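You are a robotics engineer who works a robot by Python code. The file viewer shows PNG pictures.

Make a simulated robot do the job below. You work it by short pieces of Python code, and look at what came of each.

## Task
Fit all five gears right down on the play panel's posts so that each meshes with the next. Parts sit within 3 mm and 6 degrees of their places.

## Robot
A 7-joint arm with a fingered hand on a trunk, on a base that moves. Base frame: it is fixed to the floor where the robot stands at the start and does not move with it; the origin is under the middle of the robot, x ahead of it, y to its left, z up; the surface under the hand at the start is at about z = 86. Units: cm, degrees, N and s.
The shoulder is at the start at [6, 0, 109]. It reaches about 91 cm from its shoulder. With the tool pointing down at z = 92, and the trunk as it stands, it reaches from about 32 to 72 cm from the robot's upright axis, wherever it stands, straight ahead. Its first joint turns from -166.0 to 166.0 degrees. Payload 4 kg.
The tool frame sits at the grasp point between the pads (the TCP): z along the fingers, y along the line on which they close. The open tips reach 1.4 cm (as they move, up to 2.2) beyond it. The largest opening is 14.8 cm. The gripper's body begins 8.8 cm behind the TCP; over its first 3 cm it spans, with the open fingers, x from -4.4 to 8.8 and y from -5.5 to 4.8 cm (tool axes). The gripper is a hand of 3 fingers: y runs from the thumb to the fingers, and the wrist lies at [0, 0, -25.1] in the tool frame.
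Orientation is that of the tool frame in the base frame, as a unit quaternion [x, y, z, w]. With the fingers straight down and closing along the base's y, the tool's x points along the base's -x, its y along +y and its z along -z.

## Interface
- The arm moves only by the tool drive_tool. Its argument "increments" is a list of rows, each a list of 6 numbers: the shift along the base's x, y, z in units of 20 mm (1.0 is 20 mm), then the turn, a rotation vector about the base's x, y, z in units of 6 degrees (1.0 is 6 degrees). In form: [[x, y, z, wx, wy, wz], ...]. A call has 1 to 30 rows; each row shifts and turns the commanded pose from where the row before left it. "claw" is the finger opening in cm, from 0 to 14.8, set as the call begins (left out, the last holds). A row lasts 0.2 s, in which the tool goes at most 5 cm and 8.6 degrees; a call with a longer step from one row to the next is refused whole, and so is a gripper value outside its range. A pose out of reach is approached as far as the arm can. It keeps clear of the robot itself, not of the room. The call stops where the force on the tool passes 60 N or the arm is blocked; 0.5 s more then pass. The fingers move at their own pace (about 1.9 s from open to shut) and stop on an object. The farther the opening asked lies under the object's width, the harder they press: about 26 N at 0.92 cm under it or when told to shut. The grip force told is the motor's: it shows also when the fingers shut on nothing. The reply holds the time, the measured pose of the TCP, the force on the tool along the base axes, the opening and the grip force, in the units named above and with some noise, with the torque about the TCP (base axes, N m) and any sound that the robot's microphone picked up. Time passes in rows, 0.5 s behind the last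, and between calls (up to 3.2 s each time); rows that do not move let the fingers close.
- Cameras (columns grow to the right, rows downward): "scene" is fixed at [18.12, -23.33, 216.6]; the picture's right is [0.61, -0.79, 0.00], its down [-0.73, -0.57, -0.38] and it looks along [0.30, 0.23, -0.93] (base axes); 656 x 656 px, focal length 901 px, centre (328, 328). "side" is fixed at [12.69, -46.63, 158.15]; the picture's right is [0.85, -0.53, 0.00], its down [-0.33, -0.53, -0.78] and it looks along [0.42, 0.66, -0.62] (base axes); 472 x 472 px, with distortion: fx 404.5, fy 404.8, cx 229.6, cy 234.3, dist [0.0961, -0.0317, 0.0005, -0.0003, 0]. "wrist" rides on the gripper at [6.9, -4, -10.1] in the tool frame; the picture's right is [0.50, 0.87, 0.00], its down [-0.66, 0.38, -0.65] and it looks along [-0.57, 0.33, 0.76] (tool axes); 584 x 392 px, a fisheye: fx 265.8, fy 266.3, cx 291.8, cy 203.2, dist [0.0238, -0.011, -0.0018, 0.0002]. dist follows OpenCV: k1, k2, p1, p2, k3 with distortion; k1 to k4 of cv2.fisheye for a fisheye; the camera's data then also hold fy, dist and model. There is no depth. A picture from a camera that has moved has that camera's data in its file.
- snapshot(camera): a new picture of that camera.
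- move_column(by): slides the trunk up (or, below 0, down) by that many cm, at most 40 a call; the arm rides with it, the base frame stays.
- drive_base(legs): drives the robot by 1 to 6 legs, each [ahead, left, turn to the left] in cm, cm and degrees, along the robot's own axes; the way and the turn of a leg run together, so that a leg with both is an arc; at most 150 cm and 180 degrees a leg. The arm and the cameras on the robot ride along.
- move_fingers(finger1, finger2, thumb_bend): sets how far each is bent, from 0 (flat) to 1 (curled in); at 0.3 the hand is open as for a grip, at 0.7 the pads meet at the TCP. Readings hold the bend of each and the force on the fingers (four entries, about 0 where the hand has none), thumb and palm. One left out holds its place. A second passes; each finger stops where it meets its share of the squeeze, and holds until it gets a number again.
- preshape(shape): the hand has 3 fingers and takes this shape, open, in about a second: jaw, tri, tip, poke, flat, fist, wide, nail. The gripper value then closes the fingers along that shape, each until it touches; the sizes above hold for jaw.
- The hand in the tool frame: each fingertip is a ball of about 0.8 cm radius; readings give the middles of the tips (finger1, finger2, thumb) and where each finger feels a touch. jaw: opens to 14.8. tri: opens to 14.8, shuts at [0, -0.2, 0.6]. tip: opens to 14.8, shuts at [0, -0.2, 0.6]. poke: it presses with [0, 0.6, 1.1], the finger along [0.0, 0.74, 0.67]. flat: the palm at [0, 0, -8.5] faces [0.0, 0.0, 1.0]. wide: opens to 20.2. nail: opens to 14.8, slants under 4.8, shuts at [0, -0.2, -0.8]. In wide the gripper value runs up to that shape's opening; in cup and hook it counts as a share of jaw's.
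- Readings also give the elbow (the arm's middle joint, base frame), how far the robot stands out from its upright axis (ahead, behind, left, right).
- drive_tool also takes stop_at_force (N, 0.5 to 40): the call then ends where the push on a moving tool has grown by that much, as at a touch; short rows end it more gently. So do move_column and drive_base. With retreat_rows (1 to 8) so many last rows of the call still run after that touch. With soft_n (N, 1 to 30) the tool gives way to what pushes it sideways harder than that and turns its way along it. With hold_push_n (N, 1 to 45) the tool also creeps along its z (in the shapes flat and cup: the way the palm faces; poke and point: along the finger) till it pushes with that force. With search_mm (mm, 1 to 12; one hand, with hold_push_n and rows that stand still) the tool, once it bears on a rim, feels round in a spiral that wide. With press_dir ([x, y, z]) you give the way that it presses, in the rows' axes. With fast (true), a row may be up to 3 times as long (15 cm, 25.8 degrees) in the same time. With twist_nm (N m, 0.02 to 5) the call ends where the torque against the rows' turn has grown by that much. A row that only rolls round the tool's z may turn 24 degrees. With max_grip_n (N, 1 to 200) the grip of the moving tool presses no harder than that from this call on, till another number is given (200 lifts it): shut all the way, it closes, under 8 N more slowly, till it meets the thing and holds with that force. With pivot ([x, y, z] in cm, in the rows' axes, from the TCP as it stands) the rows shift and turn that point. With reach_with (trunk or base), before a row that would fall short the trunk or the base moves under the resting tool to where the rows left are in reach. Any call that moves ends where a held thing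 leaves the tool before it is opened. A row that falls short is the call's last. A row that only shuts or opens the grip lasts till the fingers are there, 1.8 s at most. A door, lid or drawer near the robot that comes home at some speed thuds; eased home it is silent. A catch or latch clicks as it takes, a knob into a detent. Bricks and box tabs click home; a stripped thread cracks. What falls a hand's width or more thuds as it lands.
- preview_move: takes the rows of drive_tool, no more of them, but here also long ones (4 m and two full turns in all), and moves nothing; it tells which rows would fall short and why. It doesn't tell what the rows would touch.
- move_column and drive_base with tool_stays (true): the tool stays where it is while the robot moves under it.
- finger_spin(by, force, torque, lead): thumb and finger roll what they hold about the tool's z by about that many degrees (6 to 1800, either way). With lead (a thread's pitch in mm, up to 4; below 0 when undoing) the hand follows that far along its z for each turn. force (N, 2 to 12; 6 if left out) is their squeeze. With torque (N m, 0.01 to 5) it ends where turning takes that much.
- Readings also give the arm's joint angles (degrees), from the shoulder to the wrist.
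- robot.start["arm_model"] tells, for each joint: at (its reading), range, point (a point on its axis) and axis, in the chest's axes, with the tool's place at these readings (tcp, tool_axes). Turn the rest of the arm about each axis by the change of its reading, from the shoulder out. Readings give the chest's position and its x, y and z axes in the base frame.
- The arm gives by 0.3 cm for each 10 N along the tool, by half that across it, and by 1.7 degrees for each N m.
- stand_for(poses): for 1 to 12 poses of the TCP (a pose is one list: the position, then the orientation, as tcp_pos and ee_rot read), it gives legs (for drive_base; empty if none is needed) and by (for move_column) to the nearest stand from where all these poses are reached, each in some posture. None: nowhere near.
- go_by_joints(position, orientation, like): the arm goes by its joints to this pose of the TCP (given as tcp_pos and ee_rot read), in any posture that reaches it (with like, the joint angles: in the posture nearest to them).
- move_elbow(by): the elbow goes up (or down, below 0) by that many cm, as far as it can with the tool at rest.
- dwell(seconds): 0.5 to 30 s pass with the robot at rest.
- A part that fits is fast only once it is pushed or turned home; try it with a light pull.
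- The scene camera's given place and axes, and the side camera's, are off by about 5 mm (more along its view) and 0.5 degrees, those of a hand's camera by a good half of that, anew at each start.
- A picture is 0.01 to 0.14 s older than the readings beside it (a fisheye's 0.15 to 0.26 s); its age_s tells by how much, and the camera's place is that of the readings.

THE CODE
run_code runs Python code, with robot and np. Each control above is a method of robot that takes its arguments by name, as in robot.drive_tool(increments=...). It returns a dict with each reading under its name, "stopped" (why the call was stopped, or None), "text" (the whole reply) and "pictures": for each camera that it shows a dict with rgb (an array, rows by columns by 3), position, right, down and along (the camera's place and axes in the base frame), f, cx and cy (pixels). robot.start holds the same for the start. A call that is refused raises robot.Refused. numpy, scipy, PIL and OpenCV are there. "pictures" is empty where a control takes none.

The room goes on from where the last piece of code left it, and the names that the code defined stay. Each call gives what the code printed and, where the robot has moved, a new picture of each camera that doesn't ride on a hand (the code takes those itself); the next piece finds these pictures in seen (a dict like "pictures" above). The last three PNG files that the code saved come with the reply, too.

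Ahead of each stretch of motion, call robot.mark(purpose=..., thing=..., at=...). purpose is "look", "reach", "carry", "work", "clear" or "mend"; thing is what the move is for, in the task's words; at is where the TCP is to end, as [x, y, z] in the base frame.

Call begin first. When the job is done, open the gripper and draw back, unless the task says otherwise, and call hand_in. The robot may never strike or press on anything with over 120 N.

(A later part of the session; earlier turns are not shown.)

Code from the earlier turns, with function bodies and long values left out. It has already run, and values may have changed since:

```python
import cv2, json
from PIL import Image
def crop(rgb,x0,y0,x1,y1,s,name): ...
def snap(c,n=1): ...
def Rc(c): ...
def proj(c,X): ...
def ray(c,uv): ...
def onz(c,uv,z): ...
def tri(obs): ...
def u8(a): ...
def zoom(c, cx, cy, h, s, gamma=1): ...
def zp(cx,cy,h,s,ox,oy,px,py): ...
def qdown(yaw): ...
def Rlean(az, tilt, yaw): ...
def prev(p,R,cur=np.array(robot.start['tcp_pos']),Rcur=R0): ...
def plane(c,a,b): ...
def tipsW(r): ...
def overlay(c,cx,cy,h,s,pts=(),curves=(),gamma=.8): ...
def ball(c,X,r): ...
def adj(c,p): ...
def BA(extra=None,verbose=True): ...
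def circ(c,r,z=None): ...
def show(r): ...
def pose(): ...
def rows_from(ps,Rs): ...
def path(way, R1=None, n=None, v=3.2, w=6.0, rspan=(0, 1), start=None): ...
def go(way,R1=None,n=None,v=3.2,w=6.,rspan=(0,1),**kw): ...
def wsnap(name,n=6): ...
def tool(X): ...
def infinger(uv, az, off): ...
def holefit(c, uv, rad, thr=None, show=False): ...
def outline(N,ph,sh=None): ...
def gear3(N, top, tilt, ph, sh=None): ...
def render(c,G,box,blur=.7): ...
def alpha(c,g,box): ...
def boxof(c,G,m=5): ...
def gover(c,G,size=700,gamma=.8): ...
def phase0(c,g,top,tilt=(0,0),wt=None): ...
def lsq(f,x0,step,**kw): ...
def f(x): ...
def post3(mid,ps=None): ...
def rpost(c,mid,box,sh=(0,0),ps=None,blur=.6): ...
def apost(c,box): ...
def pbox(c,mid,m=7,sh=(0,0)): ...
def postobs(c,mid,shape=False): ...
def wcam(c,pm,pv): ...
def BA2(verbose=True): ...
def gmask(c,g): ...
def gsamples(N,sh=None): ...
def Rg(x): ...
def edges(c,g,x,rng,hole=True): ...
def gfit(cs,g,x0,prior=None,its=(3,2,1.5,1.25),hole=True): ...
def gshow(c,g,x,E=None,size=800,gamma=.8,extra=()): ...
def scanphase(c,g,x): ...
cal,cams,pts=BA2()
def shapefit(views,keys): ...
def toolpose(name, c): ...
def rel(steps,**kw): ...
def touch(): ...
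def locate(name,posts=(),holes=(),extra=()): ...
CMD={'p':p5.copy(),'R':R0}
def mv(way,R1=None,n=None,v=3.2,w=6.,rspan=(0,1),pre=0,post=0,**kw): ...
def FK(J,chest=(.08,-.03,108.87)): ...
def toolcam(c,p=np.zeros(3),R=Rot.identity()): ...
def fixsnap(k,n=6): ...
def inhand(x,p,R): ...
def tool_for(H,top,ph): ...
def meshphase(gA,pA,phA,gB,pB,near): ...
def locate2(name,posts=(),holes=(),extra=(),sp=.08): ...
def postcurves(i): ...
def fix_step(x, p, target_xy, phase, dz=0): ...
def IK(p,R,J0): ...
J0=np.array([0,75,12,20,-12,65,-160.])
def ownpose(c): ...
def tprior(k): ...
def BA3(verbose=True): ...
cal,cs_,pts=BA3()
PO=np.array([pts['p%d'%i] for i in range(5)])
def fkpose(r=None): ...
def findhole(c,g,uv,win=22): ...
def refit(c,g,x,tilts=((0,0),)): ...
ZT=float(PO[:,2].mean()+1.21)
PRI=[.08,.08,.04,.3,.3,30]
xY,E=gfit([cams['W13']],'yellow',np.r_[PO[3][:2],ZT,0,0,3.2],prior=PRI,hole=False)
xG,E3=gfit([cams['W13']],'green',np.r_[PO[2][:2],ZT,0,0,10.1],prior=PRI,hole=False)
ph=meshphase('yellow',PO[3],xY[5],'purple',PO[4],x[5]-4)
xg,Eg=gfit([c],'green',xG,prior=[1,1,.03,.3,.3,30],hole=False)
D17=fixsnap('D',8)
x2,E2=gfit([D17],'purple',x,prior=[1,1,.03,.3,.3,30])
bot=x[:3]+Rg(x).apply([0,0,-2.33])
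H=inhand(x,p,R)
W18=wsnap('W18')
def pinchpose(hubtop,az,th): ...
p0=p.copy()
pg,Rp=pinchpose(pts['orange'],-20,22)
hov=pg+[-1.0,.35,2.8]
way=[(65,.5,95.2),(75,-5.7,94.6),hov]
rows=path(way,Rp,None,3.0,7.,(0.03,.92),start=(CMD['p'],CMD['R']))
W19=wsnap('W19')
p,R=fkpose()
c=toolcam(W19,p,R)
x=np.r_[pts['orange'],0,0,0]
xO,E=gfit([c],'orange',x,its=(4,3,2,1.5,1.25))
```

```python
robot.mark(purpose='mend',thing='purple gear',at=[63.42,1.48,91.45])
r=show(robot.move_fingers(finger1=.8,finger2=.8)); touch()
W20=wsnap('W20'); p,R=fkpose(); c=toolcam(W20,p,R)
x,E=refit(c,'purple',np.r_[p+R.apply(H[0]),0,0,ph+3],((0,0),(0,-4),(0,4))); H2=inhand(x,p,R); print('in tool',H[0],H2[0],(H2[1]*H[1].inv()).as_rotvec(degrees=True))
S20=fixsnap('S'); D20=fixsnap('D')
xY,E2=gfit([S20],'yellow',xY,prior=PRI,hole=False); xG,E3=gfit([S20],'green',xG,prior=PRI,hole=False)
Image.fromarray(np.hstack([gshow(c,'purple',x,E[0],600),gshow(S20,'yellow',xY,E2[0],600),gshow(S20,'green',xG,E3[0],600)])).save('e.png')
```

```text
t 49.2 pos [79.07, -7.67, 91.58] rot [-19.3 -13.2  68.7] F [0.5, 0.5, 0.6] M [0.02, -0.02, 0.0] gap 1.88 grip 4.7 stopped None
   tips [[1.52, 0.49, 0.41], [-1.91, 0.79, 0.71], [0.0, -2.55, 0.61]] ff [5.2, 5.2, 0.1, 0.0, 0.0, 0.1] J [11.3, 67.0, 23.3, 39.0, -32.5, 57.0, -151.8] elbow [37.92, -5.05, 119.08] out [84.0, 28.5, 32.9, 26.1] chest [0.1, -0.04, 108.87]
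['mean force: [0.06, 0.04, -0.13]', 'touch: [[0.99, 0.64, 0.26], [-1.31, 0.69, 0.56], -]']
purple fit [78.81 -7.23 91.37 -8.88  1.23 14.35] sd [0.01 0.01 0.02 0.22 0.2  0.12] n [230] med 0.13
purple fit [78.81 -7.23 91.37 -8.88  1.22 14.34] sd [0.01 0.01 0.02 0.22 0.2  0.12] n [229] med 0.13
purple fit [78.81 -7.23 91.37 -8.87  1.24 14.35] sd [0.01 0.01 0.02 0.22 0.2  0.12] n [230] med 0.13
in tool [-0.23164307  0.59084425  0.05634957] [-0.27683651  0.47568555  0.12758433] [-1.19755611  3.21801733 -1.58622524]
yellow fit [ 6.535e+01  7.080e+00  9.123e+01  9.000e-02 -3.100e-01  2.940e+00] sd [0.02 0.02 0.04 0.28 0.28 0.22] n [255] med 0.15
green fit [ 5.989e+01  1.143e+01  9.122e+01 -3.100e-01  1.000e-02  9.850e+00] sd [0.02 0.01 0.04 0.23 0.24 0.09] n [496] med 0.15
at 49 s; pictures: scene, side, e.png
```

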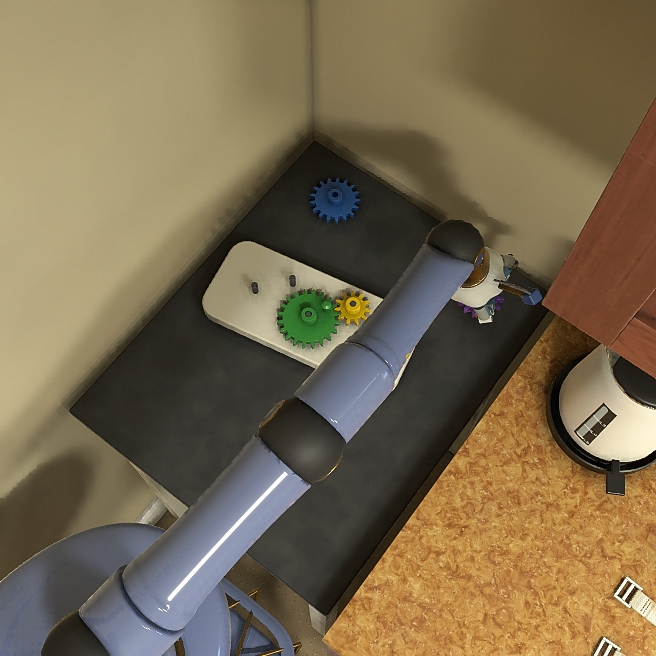

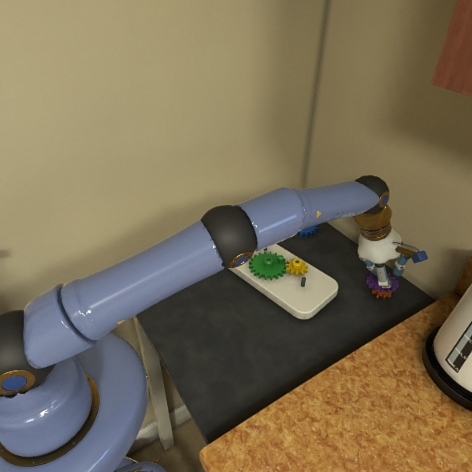

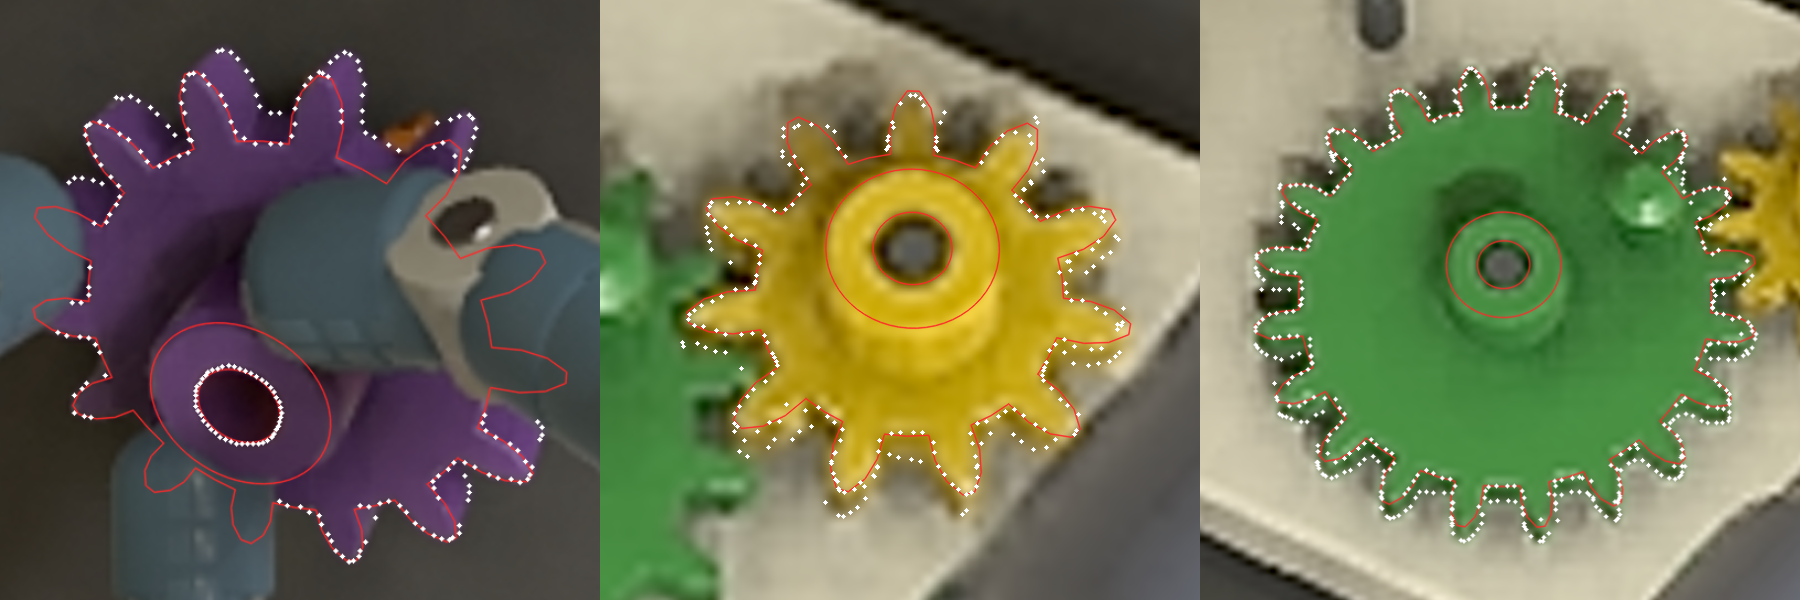

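```python
H=H2; ph=meshphase('yellow',PO[3],2.95,'purple',PO[4],x[5])
pt,Rt=tool_for(H,np.r_[PO[4][:2],ZT+3.0],ph); print(ph,pt)
CMD['p'],CMD['R']=p.copy(),R
robot.mark(purpose='mend',thing='purple gear',at=[float(pt[0]),float(pt[1]),91.5])
r=mv([p+[-1.5,.7,3.6],(pt[0]+2,pt[1]-1,pt[2]+1.0),pt],Rt,None,2.4,6.,(0.15,.9),post=2); touch()
W21=wsnap('W21'); p,R=fkpose(); c=toolcam(W21,p,R); print('fk',p,(R*Rt.inv()).as_rotvec(degrees=True))
c,p,R=locate2('W21',posts=(0,),holes=[(PO[2]+[0,0,1.2],None,5)],sp=.06)
x,E=refit(c,'purple',np.r_[p+R.apply(H[0]),0,0,ph]); H2=inhand(x,p,R); print('in tool',H[0],H2[0],(H2[1]*H[1].inv()).as_rotvec(degrees=True))
xg,Eg=gfit([c],'green',xG,prior=[1,1,.03,.3,.3,30],hole=False); print(PO[2])
bot=x[:3]+Rg(x).apply([0,0,-2.33]); print('bore bottom',bot,'need',PO[4][:2]-bot[:2],'phase',x[5],ph)
Image.fromarray(overlay(c,292,196,292,2,[PO,[pts[g] for g in('orange','blue')]])[192:192+784]).save('d.png')
Image.fromarray(np.hstack([gshow(c,'purple',x,E[0],600),gshow(c,'green',xg,Eg[0],600)])).save('e.png')
```

```text
11.670115999534058 [63.25392671  1.44876008 94.48041719]
t 51.9 pos [63.28, 1.46, 94.79] rot [-12.7 -19.2  64.4] F [0.1, 0.0, 0.9] M [0.0, -0.02, 0.0] gap 1.88 grip 5.5 stopped None
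   tips [[1.52, 0.49, 0.41], [-1.91, 0.79, 0.71], [0.0, -2.55, 0.61]] ff [5.2, 5.1, 0.0, 0.0, 0.1, 0.1] J [16.6, 33.8, 24.9, 98.2, -28.9, 31.4, -130.9] elbow [26.96, -4.72, 135.01] out [67.9, 28.5, 32.9, 26.1] chest [0.09, -0.03, 108.87]
   reading - account [0.03 0.01 0.31]
['mean force: [-0.35, 0.14, -0.94]', 'touch: [[0.92, 0.54, 0.27], [-1.23, 0.67, 0.58], -]']
fk [63.26138305  1.46345865 94.66230152] [-0.00414164 -0.03662404 -0.01939205]
W21 shift [ 0.06 -0.01 -0.02 -0.01 -0.01 -0.02] res [-0.1 -0.1 -0.4 -0.2] tool [63.32  1.45 94.65]
purple fit [63.05  1.9  94.4   0.53 -0.43  9.66] sd [0.01 0.01 0.02 0.19 0.2  0.13] n [189] med 0.13
in tool [-0.27683651  0.47568555  0.12758433] [-0.25768725  0.50044321  0.12415234] [0.41967706 0.04591891 2.03231996]
green fit [ 5.986e+01  1.145e+01  9.125e+01 -7.000e-02 -1.100e-01  9.880e+00] sd [0.01 0.03 0.02 0.13 0.16 0.1 ] n [272] med 0.13
[59.87614077 11.46768501 90.03599451]
bore bottom [63.06549705  1.91833163 92.06901219] need [-0.05694173 -0.01965061] phase 9.663799161034358 11.670115999534058
at 52 s; pictures: scene, side, d.png, e.png
```

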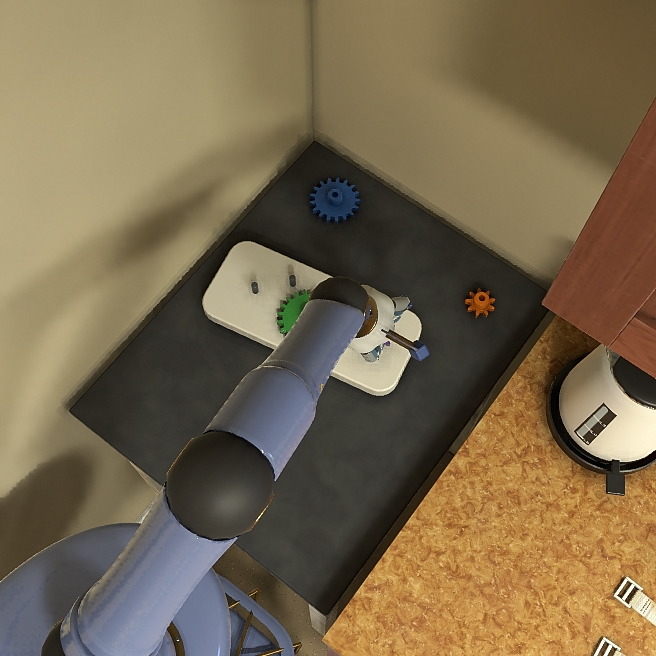

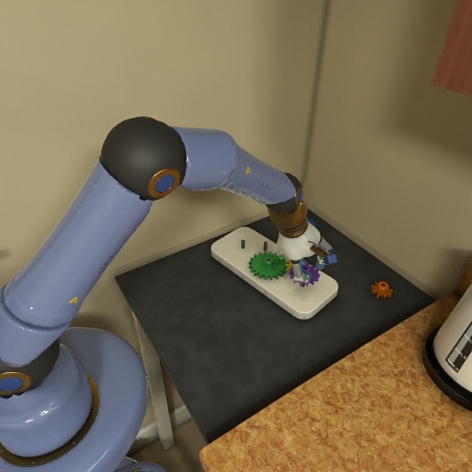

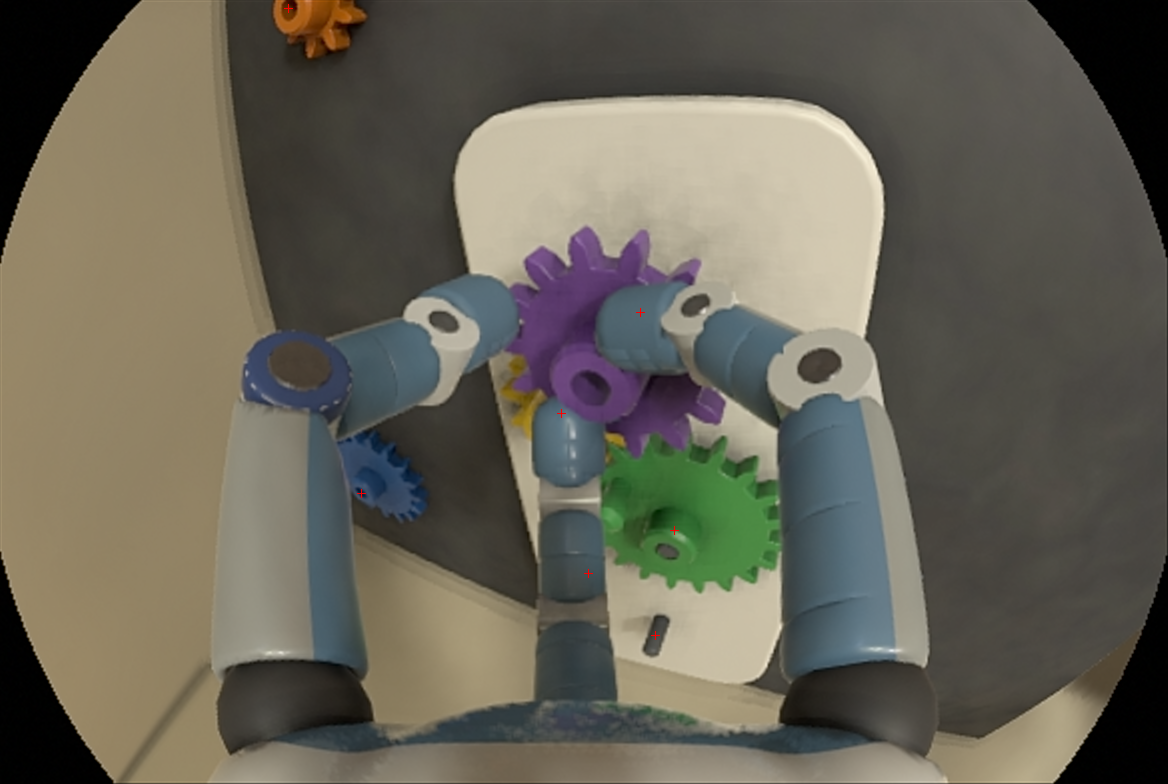

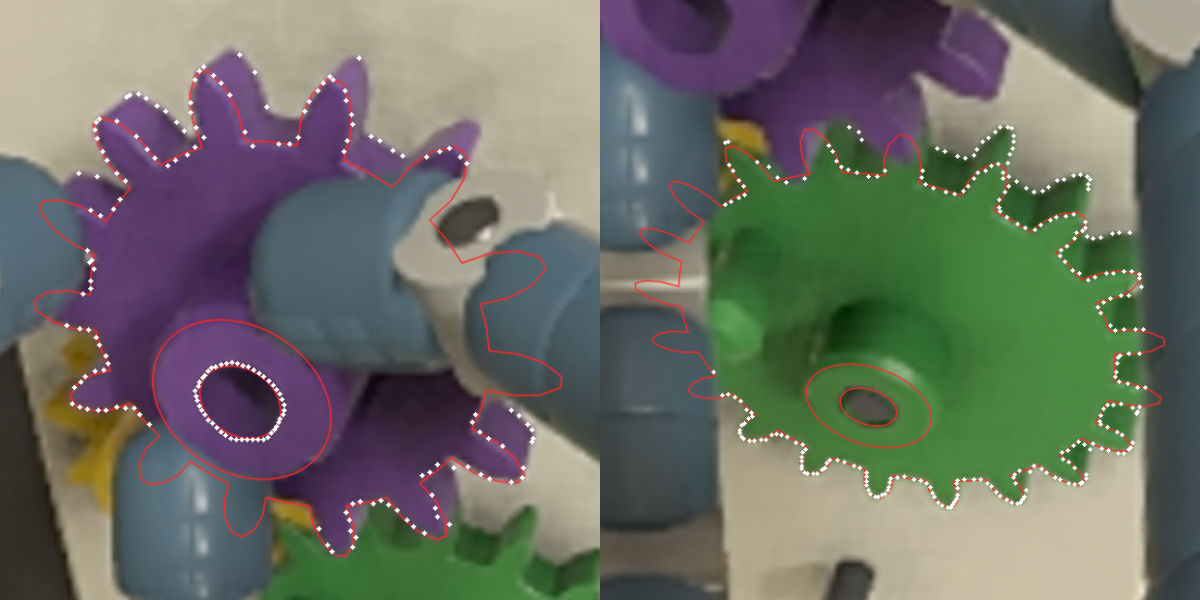

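```python
H=H2
st_=fix_step(x,p,PO[4][:2]+[.015,0],ph,-.4); print(np.round(st_,2))
robot.mark(purpose='mend',thing='purple gear',at=[63.3,1.45,91.5])
r=rel([st_,(0,0,-.3),(0,0,-.25)]+[(0,0,-.4)]*6,stop_at_force=3); touch()
W22=wsnap('W22'); p,R=fkpose(); c=toolcam(W22,p,R); print('fk',p)
x,E=gfit([c],'purple',np.r_[p+R.apply(H[0]),0,0,ph],hole=False,its=(4,3,2,1.5,1.25))
Image.fromarray(u8(cv2.resize(W22['rgb'],None,fx=2,fy=2,interpolation=cv2.INTER_CUBIC))).save('d.png')
```

```text
[-0.01  0.01 -0.4  -0.54  0.42  2.01]
t 54.5 pos [63.33, 1.35, 91.4] rot [-12.3 -18.9  66.7] F [0.2, -0.4, 1.6] M [0.02, 0.01, 0.01] gap 1.88 grip 5.8 stopped stopped in row 9: the force on the tool changed by as much as was asked; the commanded pose now lies on the row's line, as far along as the tool got
   tips [[1.49, 0.57, 0.21], [-1.91, 0.69, 0.64], [0.0, -2.55, 0.61]] ff [5.7, 5.5, 0.0, 0.0, 0.0, 0.0] J [16.0, 37.1, 23.7, 98.8, -31.2, 27.9, -131.4] elbow [28.36, -5.08, 133.67] out [68.1, 28.5, 32.9, 26.1] chest [0.08, -0.04, 108.87]
['touch: [[0.92, 0.58, 0.4], [-1.45, 0.66, 0.59], -]']
fk [63.35456939  1.39201171 91.427886  ]
purple fit [63.07  1.83 91.22  0.14 -0.22 11.7 ] sd [0.01 0.01 0.02 0.29 0.27 0.15] n [175] med 0.13
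at 54 s; pictures: scene, side, d.png
```

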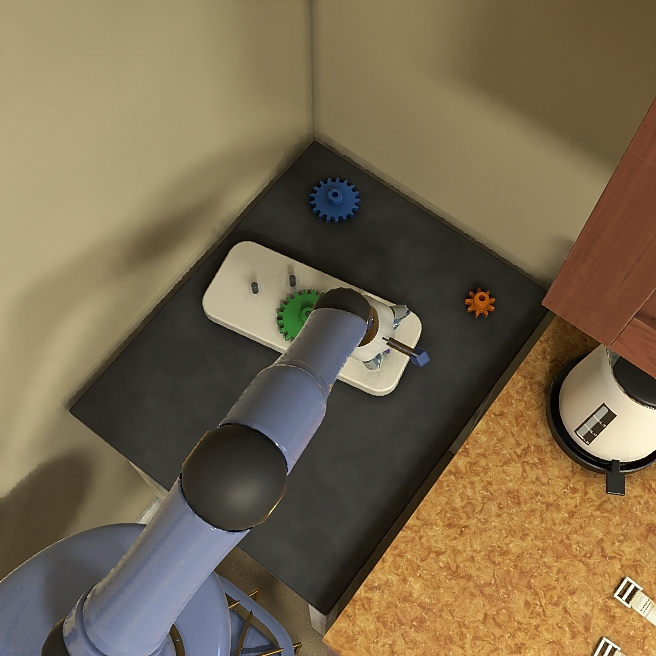

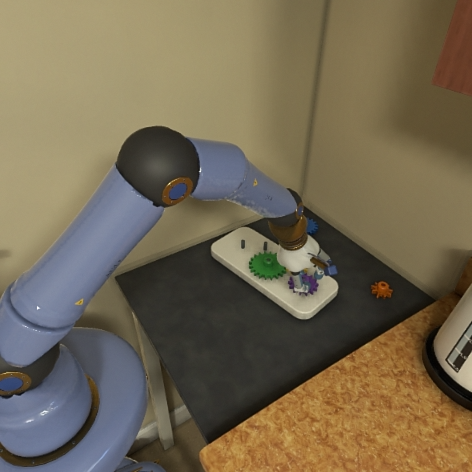

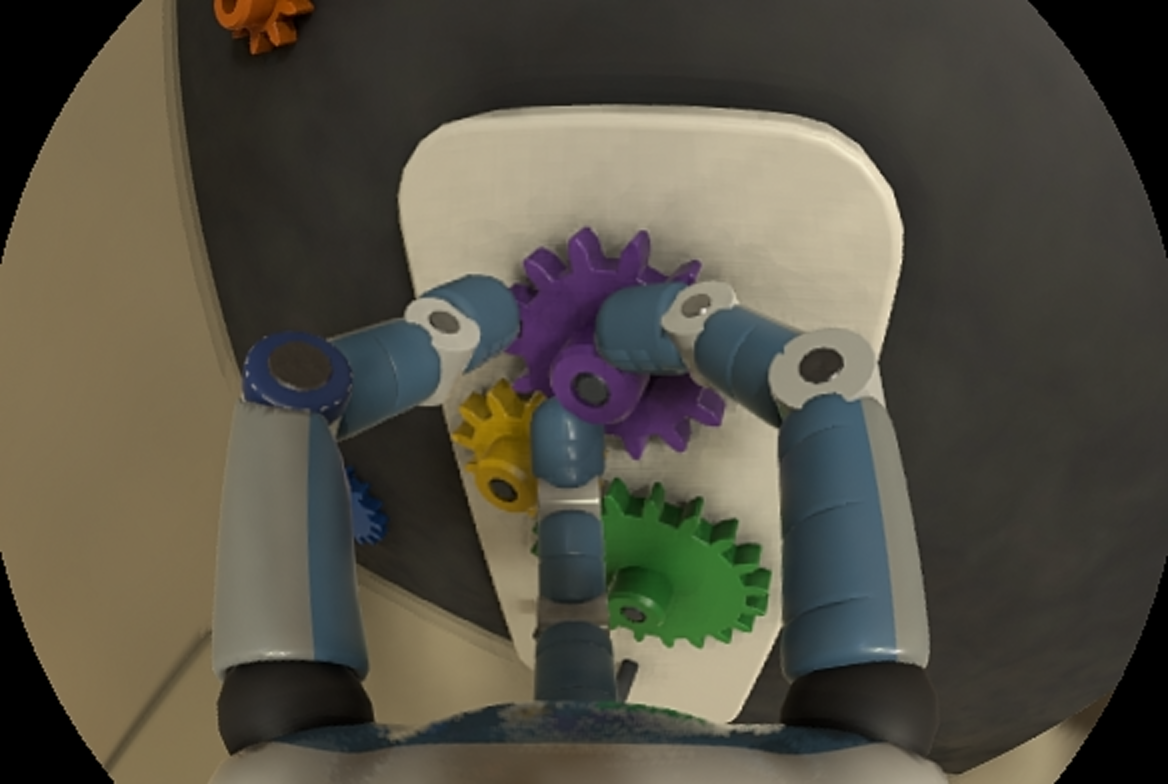

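```python
robot.mark(purpose='clear',thing='purple gear',at=[63.35,1.4,94.3])
CMD['p'],CMD['R']=p.copy(),R; p0=p.copy()
r=rel([(0,0,.05),(0,0,.25),(0,0,.4)],claw=4.8); touch(); CMD['p']=p0+[0,0,.7]
W23=wsnap('W23',3); p,R=fkpose(); c=toolcam(W23,p,R)
Image.fromarray(gshow(c,'purple',np.r_[PO[4][:2],ZT,0,0,11.7],None,700)).save('e.png')
```

```text
t 56.4 pos [63.31, 1.5, 92.22] rot [-12.5 -18.9  66.7] F [1.0, 0.2, 3.7] M [-0.09, 0.04, -0.03] gap 4.86 grip 0.0 stopped None
   tips [[3.13, 1.91, 0.64], [-2.75, 1.53, 0.61], [0.03, -3.18, 0.58]] ff [3.2, 0.0, 0.0, 0.0, 0.0, 0.1] J [16.4, 36.4, 24.4, 98.5, -30.7, 29.1, -132.0] elbow [28.25, -5.02, 133.96] out [68.4, 28.5, 33.0, 26.1] chest [0.07, -0.03, 108.87]
['touch: [[3.3, 1.54, 1.59], -, -]']
at 56 s; pictures: scene, side, e.png
```

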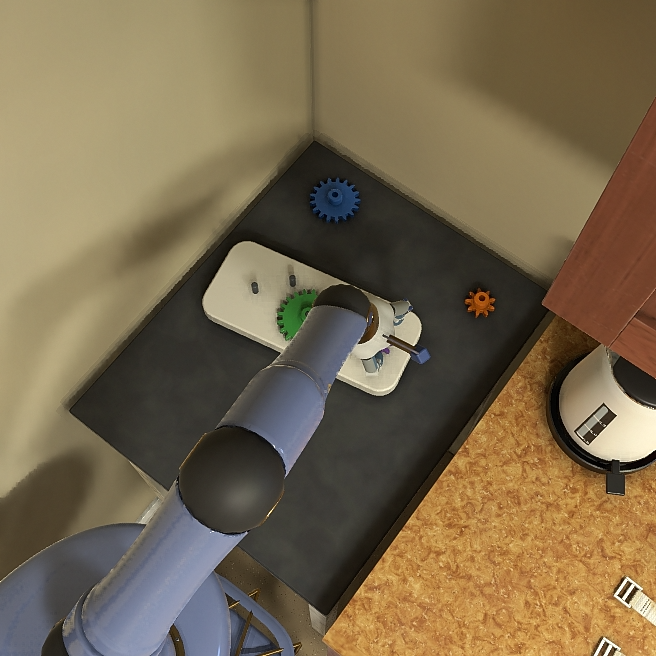

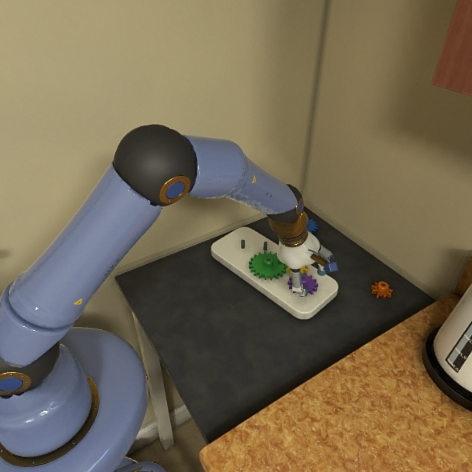

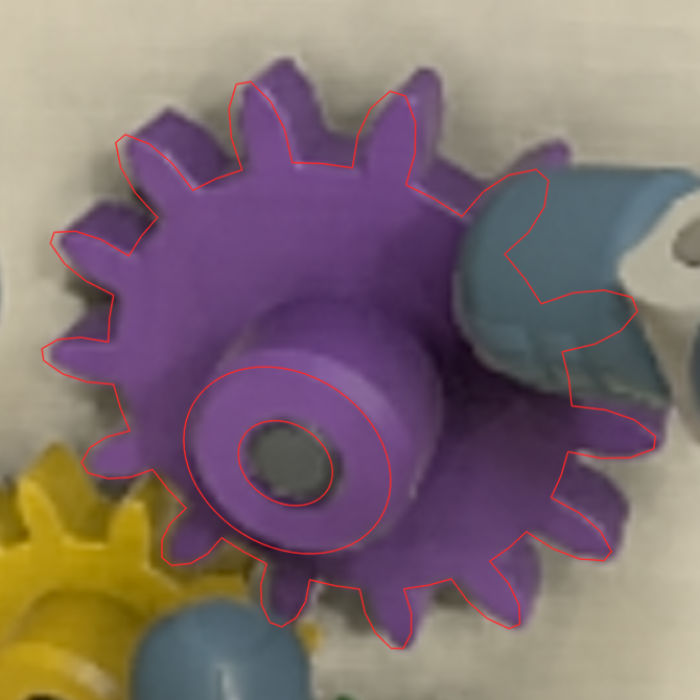

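```python
robot.mark(purpose='clear',thing='purple gear',at=[63.35,1.4,94.5])
r=rel([(0,0,.8),(0,0,1.5)]); CMD['p']=CMD['p']+[0,0,2.3]
assert max(r['finger forces'])<.5
pg,Rp=pinchpose(pts['orange'],-20,22); hov=pg+[-1.0,.35,2.8]
way=[(65,.5,95.2),(75,-5.7,94.6),hov]
robot.mark(purpose='reach',thing='orange gear',at=[float(v) for v in pg])
r=mv(way,Rp,None,3.0,7.,(0.03,.92),post=2,claw=3.5)
W24=wsnap('W24'); p,R=fkpose(); c=toolcam(W24,p,R); print('fk',p,hov,(R*Rp.inv()).as_rotvec(degrees=True))
x=np.r_[pts['orange'],0,0,0]; x[5]=scanphase(c,'orange',x); xO,E=gfit([c],'orange',x,its=(4,3,2,1.5,1.25))
Image.fromarray(gshow(c,'orange',xO,E[0],700)).save('e.png')
```

```text
t 57.3 pos [63.35, 1.43, 94.4] rot [-12.5 -19.1  66.7] F [-0.4, 0.6, 0.0] M [0.02, 0.02, -0.03] gap 4.7 grip 0.1 stopped None
   tips [[2.76, 1.62, 0.56], [-2.75, 1.53, 0.61], [0.03, -3.18, 0.58]] ff [0.1, 0.0, 0.0, 0.1, 0.1, 0.0] J [17.8, 34.5, 26.4, 97.7, -29.2, 31.9, -133.5] elbow [27.22, -5.2, 134.79] out [68.4, 28.5, 33.0, 26.1] chest [0.1, -0.03, 108.87]
t 59.6 pos [78.85, -7.54, 91.55] rot [-19.4 -13.4  69.1] F [1.8, -0.6, -0.7] M [-0.05, -0.01, 0.02] gap 3.39 grip 0.1 stopped None
   tips [[2.23, 1.35, 0.61], [-2.14, 1.19, 0.58], [0.0, -2.63, 0.58]] ff [0.0, 0.0, 0.1, 0.1, 0.1, 0.0] J [11.6, 66.9, 24.1, 39.5, -33.3, 56.8, -151.7] elbow [37.91, -4.97, 119.36] out [83.9, 28.5, 32.9, 26.1] chest [0.09, -0.03, 108.87]
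   reading - account [-0.24  0.03 -0.16]
fk [78.97572207 -7.52120363 91.6313031 ] [79.0926825  -7.56698635 91.70800329] [-0.12446135 -0.04950166 -0.09279983]
orange fit [79.33 -7.73 88.49 -0.23 -0.26 39.06] sd [0.01 0.02 0.04 0.26 0.29 0.16] n [186] med 0.12
at 60 s; pictures: scene, side, e.png
```

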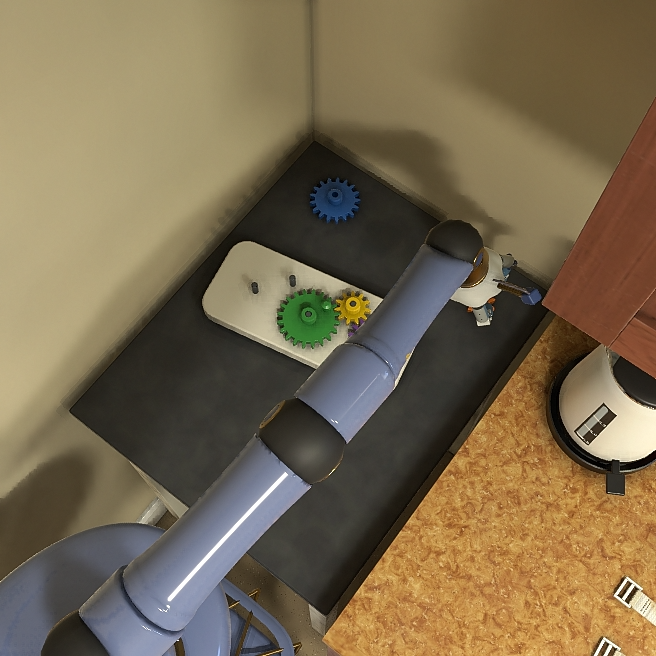

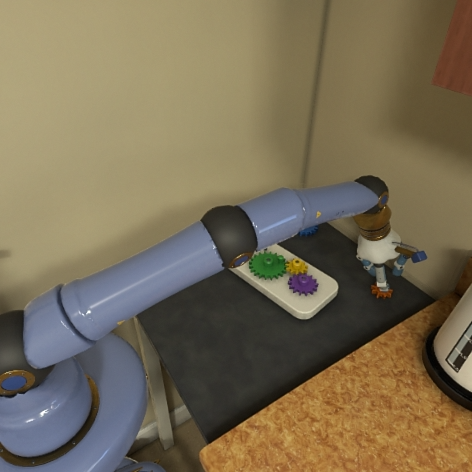

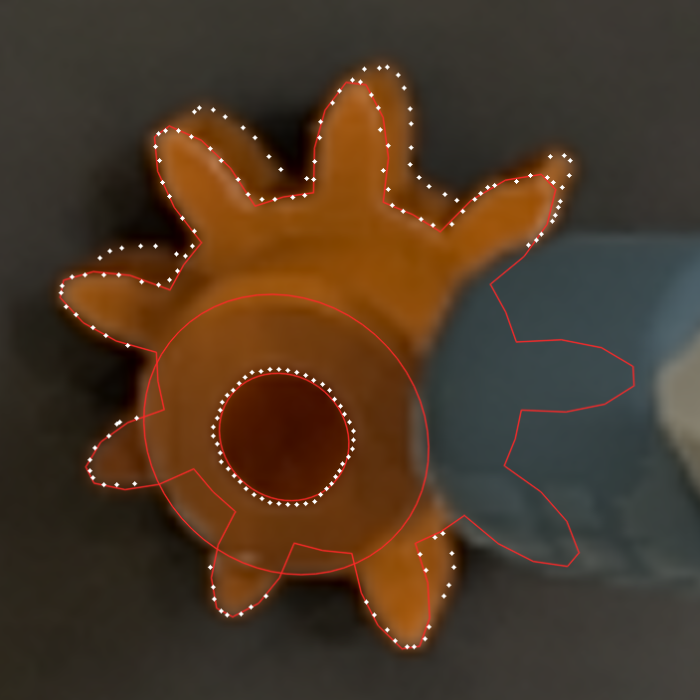

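```python
CMD['p'],CMD['R']=p.copy(),R
pg,Rp=pinchpose(np.r_[xO[:2],88.47],-20,22); pg=pg+[0,0,.07]; print(pg)
robot.mark(purpose='reach',thing='orange gear',at=[float(v) for v in pg])
r=mv([pg+[-.2,.07,1.2],pg],Rp,n=5,stop_at_force=3); touch(); print('fk',fkpose()[0])
W25=wsnap('W25',3); p,R=fkpose(); c=toolcam(W25,p,R); x,E=gfit([c],'orange',xO,its=(4,3,2,1.5,1.25))
hub=R.inv().apply(x[:3]-[0,0,.4]-p); print('hub axis in tool',hub)
if abs(hub[0])<.2 and abs(hub[1]-1.02)<.2 and abs(hub[2]-.55)<.2:
    r=show(robot.move_fingers(finger1=.8,finger2=.8)); touch()
    W26=wsnap('W26'); p,R=fkpose(); c=toolcam(W26,p,R); x,E=refit(c,'orange',x,((0,0),(-4,0),(4,0))); print('hub axis in tool',R.inv().apply(x[:3]-[0,0,.4]-p))
Image.fromarray(gshow(c,'orange',x,E[0],800)).save('e.png')
```

```text
[80.0445123  -7.99062886 88.98844322]
t 61.4 pos [80.12, -7.98, 89.11] rot [-19.3 -13.4  69.1] F [-0.5, -0.2, 0.3] M [-0.02, -0.01, 0.0] gap 3.39 grip 0.0 stopped None
   tips [[2.23, 1.35, 0.61], [-2.14, 1.19, 0.58], [0.0, -2.63, 0.58]] ff [0.0, 0.0, 0.1, 0.0, 0.0, 0.0] J [10.4, 72.7, 24.0, 32.0, -33.3, 57.7, -153.7] elbow [38.97, -4.58, 115.49] out [85.0, 28.5, 32.9, 26.1] chest [0.09, -0.03, 108.87]
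   reading - account [0.08 0.01 0.12]
[]
fk [80.12215218 -7.94933063 89.08829179]
orange fit [ 7.934e+01 -7.670e+00  8.852e+01 -2.800e-01  6.000e-02  3.928e+01] sd [0.01 0.02 0.03 0.23 0.21 0.14] n [167] med 0.13
hub axis in tool [0.00843608 1.13549443 0.57917512]
t 62.3 pos [80.09, -7.94, 89.07] rot [-19.4 -13.4  69. ] F [-0.4, 0.0, -0.3] M [0.0, -0.04, 0.0] gap 2.25 grip 7.0 stopped None
   tips [[1.71, 0.82, 0.37], [-1.73, 0.62, 0.47], [0.0, -2.63, 0.58]] ff [7.0, 7.2, 0.0, 0.0, 0.0, 0.0] J [10.4, 72.8, 24.0, 31.8, -33.3, 57.8, -153.8] elbow [38.97, -4.58, 115.49] out [85.0, 28.5, 32.9, 26.1] chest [0.1, -0.04, 108.87]
['mean force: [0.03, -0.04, -0.18]', 'touch: [[1.18, 0.89, 0.41], [-1.2, 0.53, 0.46], -]']
orange fit [79.54 -7.78 88.9  -1.65 -3.74 33.77] sd [0.01 0.02 0.03 0.23 0.22 0.15] n [161] med 0.13
orange fit [79.54 -7.78 88.9  -1.64 -3.76 33.78] sd [0.01 0.02 0.03 0.23 0.22 0.15] n [162] med 0.13
orange fit [79.61 -7.58 88.56  3.67 -4.09 40.01] sd [0.01 0.04 0.07 0.31 0.44 0.26] n [96] med 0.15
hub axis in tool [0.01632796 0.77237946 0.29942877]
at 62 s; pictures: scene, side, e.png
```

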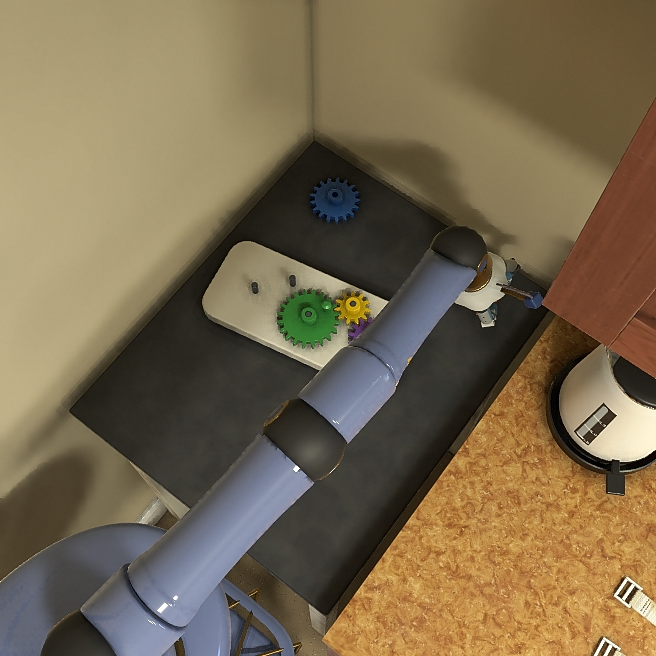

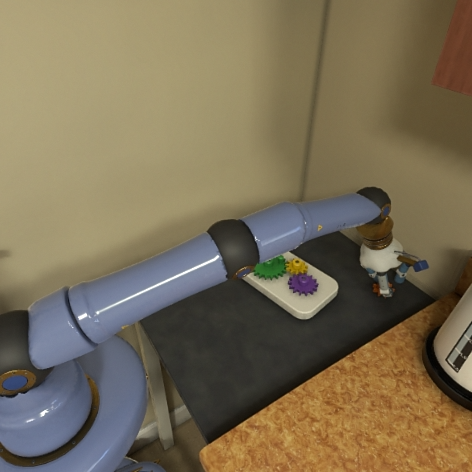

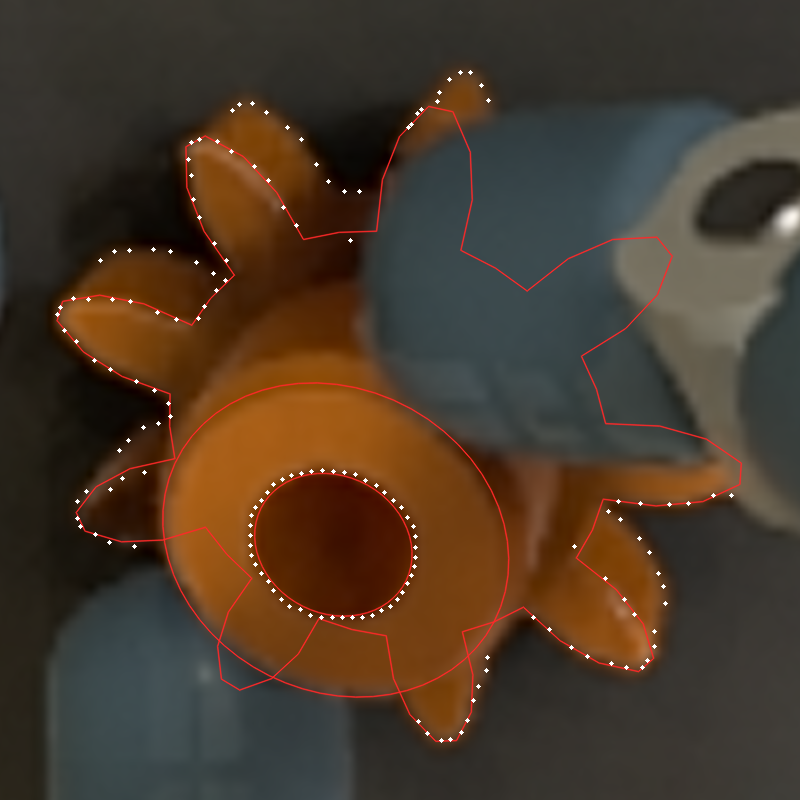

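```python
H=inhand(x,p,R); xO=x
S26=fixsnap('S'); xG,E3=gfit([S26],'green',xG,prior=PRI,hole=False)
ph=meshphase('green',PO[2],xG[5],'orange',PO[1],x[5]+5)
pt,Rt=tool_for(H,np.r_[PO[1][:2],ZT+3.0],ph); print('phase',x[5],ph,pt,IK(pt,Rt,np.array(r['joint angles'])))
CMD['p'],CMD['R']=p.copy(),R
way=[p+[-.5,.1,2.5],p+[-2.5,2,6.6],(pt[0]+1.2,pt[1]-2,pt[2]+1.3),pt]
rows=path(way,Rt,None,2.8,6.,(0.15,.9),start=(CMD['p'],CMD['R'])); tx=robot.preview_move(increments=rows)['text']; print(len(rows),tx)
assert 'every row' in tx
robot.mark(purpose='carry',thing='orange gear',at=[float(pt[0]),float(pt[1]),91.4])
r=mv(way,Rt,None,2.8,6.,(0.15,.9),post=2); touch()
W27=wsnap('W27'); p,R=fkpose(); c=toolcam(W27,p,R); print('fk',p,(R*Rt.inv()).as_rotvec(degrees=True))
x,E=refit(c,'orange',np.r_[p+R.apply(H[0]),0,0,ph]); H2=inhand(x,p,R); print('in tool',H[0],H2[0],(H2[1]*H[1].inv()).as_rotvec(degrees=True))
Image.fromarray(overlay(c,292,196,292,2,[PO,[pts[g] for g in('blue',)]])[192:192+784]).save('d.png')
```

```text
green fit [ 5.990e+01  1.143e+01  9.122e+01 -3.900e-01  3.000e-02  9.770e+00] sd [0.02 0.01 0.04 0.23 0.24 0.1 ] n [497] med 0.15
phase 33.77905982455125 50.07610330159494 [63.82648513 17.11336971 94.36747945] (array([  -1.,   42.,   27.,   84.,  -36.,   45., -133.]), np.float64(0.0))
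16 every row is in reach
fingertips at the last pose, as now bent (base frame): [[63.0, 15.5, 93.7], [63.4, 18.8, 93.8], [66.4, 16.9, 94.6]]
t 66.0 pos [63.78, 17.17, 94.38] rot [-14.4 -13.7  85.1] F [-0.1, -0.6, 0.0] M [-0.01, -0.01, 0.01] gap 2.27 grip 7.4 stopped None
   tips [[1.71, 0.82, 0.37], [-1.73, 0.62, 0.47], [0.0, -2.63, 0.58]] ff [6.8, 7.0, 0.0, 0.0, 0.0, 0.0] J [-1.7, 41.7, 26.9, 84.4, -35.7, 45.3, -133.2] elbow [30.67, 2.46, 132.06] out [69.1, 28.5, 32.9, 26.1] chest [0.09, -0.04, 108.87]
   reading - account [-0.05  0.06  0.01]
['mean force: [0.02, 0.42, -0.15]', 'touch: [[1.19, 0.88, 0.37], [-1.24, 0.63, 0.54], -]']
fk [63.79992306 17.11847257 94.32375488] [ 0.03396469  0.01202624 -0.1588512 ]
orange fit [ 6.317e+01  1.719e+01  9.412e+01  3.100e-01 -3.000e-02  4.876e+01] sd [0.01 0.02 0.03 0.23 0.22 0.16] n [148] med 0.14
in tool [ 0.0171677   0.62169425 -0.07110229] [-2.81595321e-02  6.62058598e-01  1.71208136e-04] [0.02606034 0.09293726 1.18416925]
at 66 s; pictures: scene, side, d.png
```

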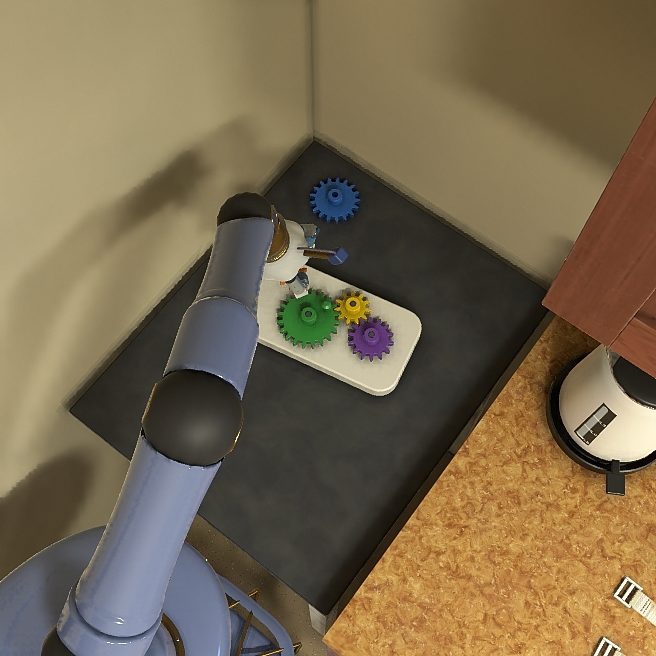

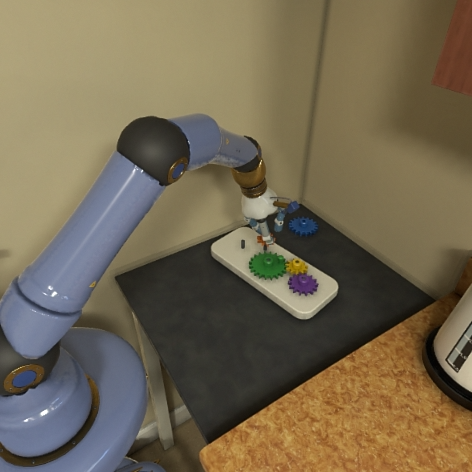

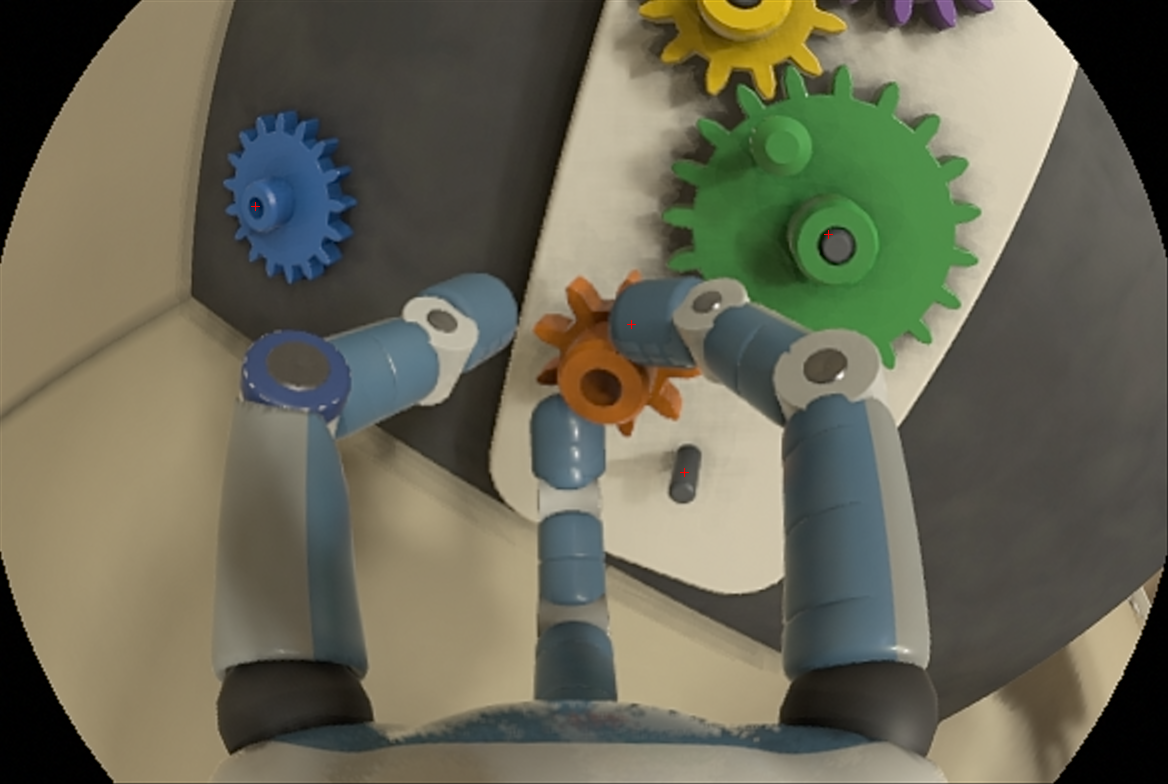

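```python
c,p,R=locate2('W27',posts=(0,),holes=[(PO[2]+[0,0,1.2],None,9),(pts['blue'],None,4.5)],sp=.06)
x,E=gfit([c],'orange',x); H=inhand(x,p,R)
xg,Eg=gfit([c],'green',xG,prior=[1,1,.03,.3,.3,30],hole=False); print(PO[2])
ph=meshphase('green',PO[2],xg[5],'orange',PO[1],x[5])
D27=fixsnap('D',8); x2,E2=gfit([c,D27],'orange',x)
bot=x[:3]+Rg(x).apply([0,0,-2.33]); print('bore bottom',bot,'need',PO[1][:2]-bot[:2],'phase',x[5],ph)
print('post 1 by scene',onz(cams['S'],postobs(cams['S'],PO[1])[0],PO[1][2]),PO[1])
xb=np.r_[pts['blue'],0,0,0]; xb[5]=scanphase(c,'blue',xb); xB,Eb=gfit([c],'blue',xb,prior=[1,1,.03,.3,.3,30])
Image.fromarray(np.hstack([gshow(c,'orange',x,E[0],600),gshow(D27,'orange',x,E2[1],600,extra=postcurves(1)[:1]),gshow(c,'blue',xB,Eb[0],600)])).save('e.png')
```

```text
W27 shift [ 0.04 -0.02 -0.   -0.   -0.02 -0.01] res [ 0.8  0.1 -0.8  0.2 -0.6 -0.8] tool [63.84 17.1  94.32]
orange fit [ 6.322e+01  1.718e+01  9.412e+01  3.100e-01 -3.000e-02  4.876e+01] sd [0.01 0.02 0.03 0.23 0.22 0.16] n [147] med 0.15
green fit [ 5.986e+01  1.147e+01  9.118e+01 -8.000e-02 -6.000e-02  9.790e+00] sd [0.01 0.01 0.01 0.2  0.18 0.04] n [317] med 0.18
[59.87614077 11.46768501 90.03599451]
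orange fit [63.22 17.16 94.14  0.37 -0.11 48.73] sd [0.01 0.02 0.03 0.22 0.22 0.16] n [148, 40] med 0.18
bore bottom [63.2192486  17.18804939 91.78508281] need [-0.00568304 -0.05041554] phase 48.76044945433104 50.02559206298464
post 1 by scene [[63.21865139 17.12847786 90.03402855]] [63.21356556 17.13763385 90.03402855]
blue fit [ 8.027e+01  2.176e+01  8.842e+01  8.000e-02 -2.100e-01  8.970e+00] sd [0.02 0.01 0.02 0.15 0.14 0.11] n [393] med 0.12
at 66 s; pictures: e.png
```

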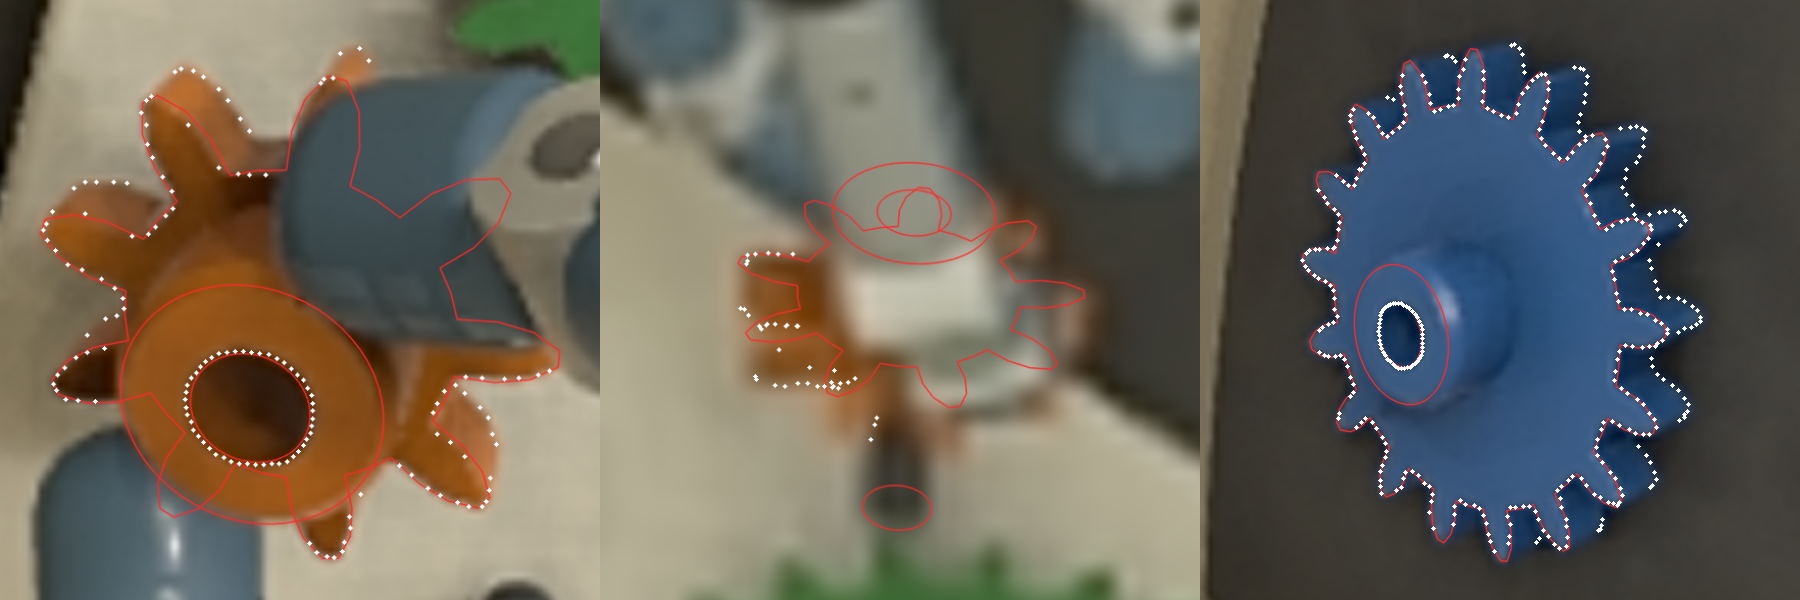

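```python
st_=fix_step(x,p,PO[1][:2]+[0,.012],ph,-.25); print(np.round(st_,2))
robot.mark(purpose='carry',thing='orange gear',at=[63.84,17.07,91.42])
r=rel([st_,(0,0,-.25),(0,0,-.25)]+[(0,0,-.4)]*6,stop_at_force=3); touch()
W28=wsnap('W28'); p,R=fkpose(); c=toolcam(W28,p,R); print('fk',p)
x,E=gfit([c],'orange',np.r_[p+R.apply(H[0]),0,0,ph],hole=False,its=(4,3,2,1.5,1.25))
Image.fromarray(u8(cv2.resize(W28['rgb'],None,fx=2,fy=2,interpolation=cv2.INTER_CUBIC))).save('d.png')
```

```text
[-0.   -0.01 -0.25 -0.31  0.03  1.27]
t 68.6 pos [63.82, 17.18, 91.46] rot [-14.2 -13.8  86.6] F [-0.8, -1.0, 1.6] M [-0.02, -0.01, 0.0] gap 2.21 grip 8.0 stopped stopped in row 9: the force on the tool changed by as much as was asked; the commanded pose now lies on the row's line, as far along as the tool got
   tips [[1.63, 0.76, 0.43], [-1.67, 0.7, 0.38], [0.0, -2.63, 0.58]] ff [7.8, 7.7, 0.0, 0.0, 0.0, 0.1] J [-2.2, 44.0, 25.8, 85.7, -37.5, 41.7, -132.6] elbow [31.48, 2.91, 130.92] out [69.1, 28.5, 33.0, 26.1] chest [0.08, -0.03, 108.87]
['touch: [[1.27, 0.85, 0.45], [-1.18, 0.63, 0.52], -]']
fk [63.82668889 17.16589247 91.44290205]
orange fit [63.22 17.23 91.23  0.1   0.24 50.11] sd [0.02 0.02 0.04 0.55 0.57 0.25] n [106] med 0.13
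at 69 s; pictures: scene, side, d.png
```

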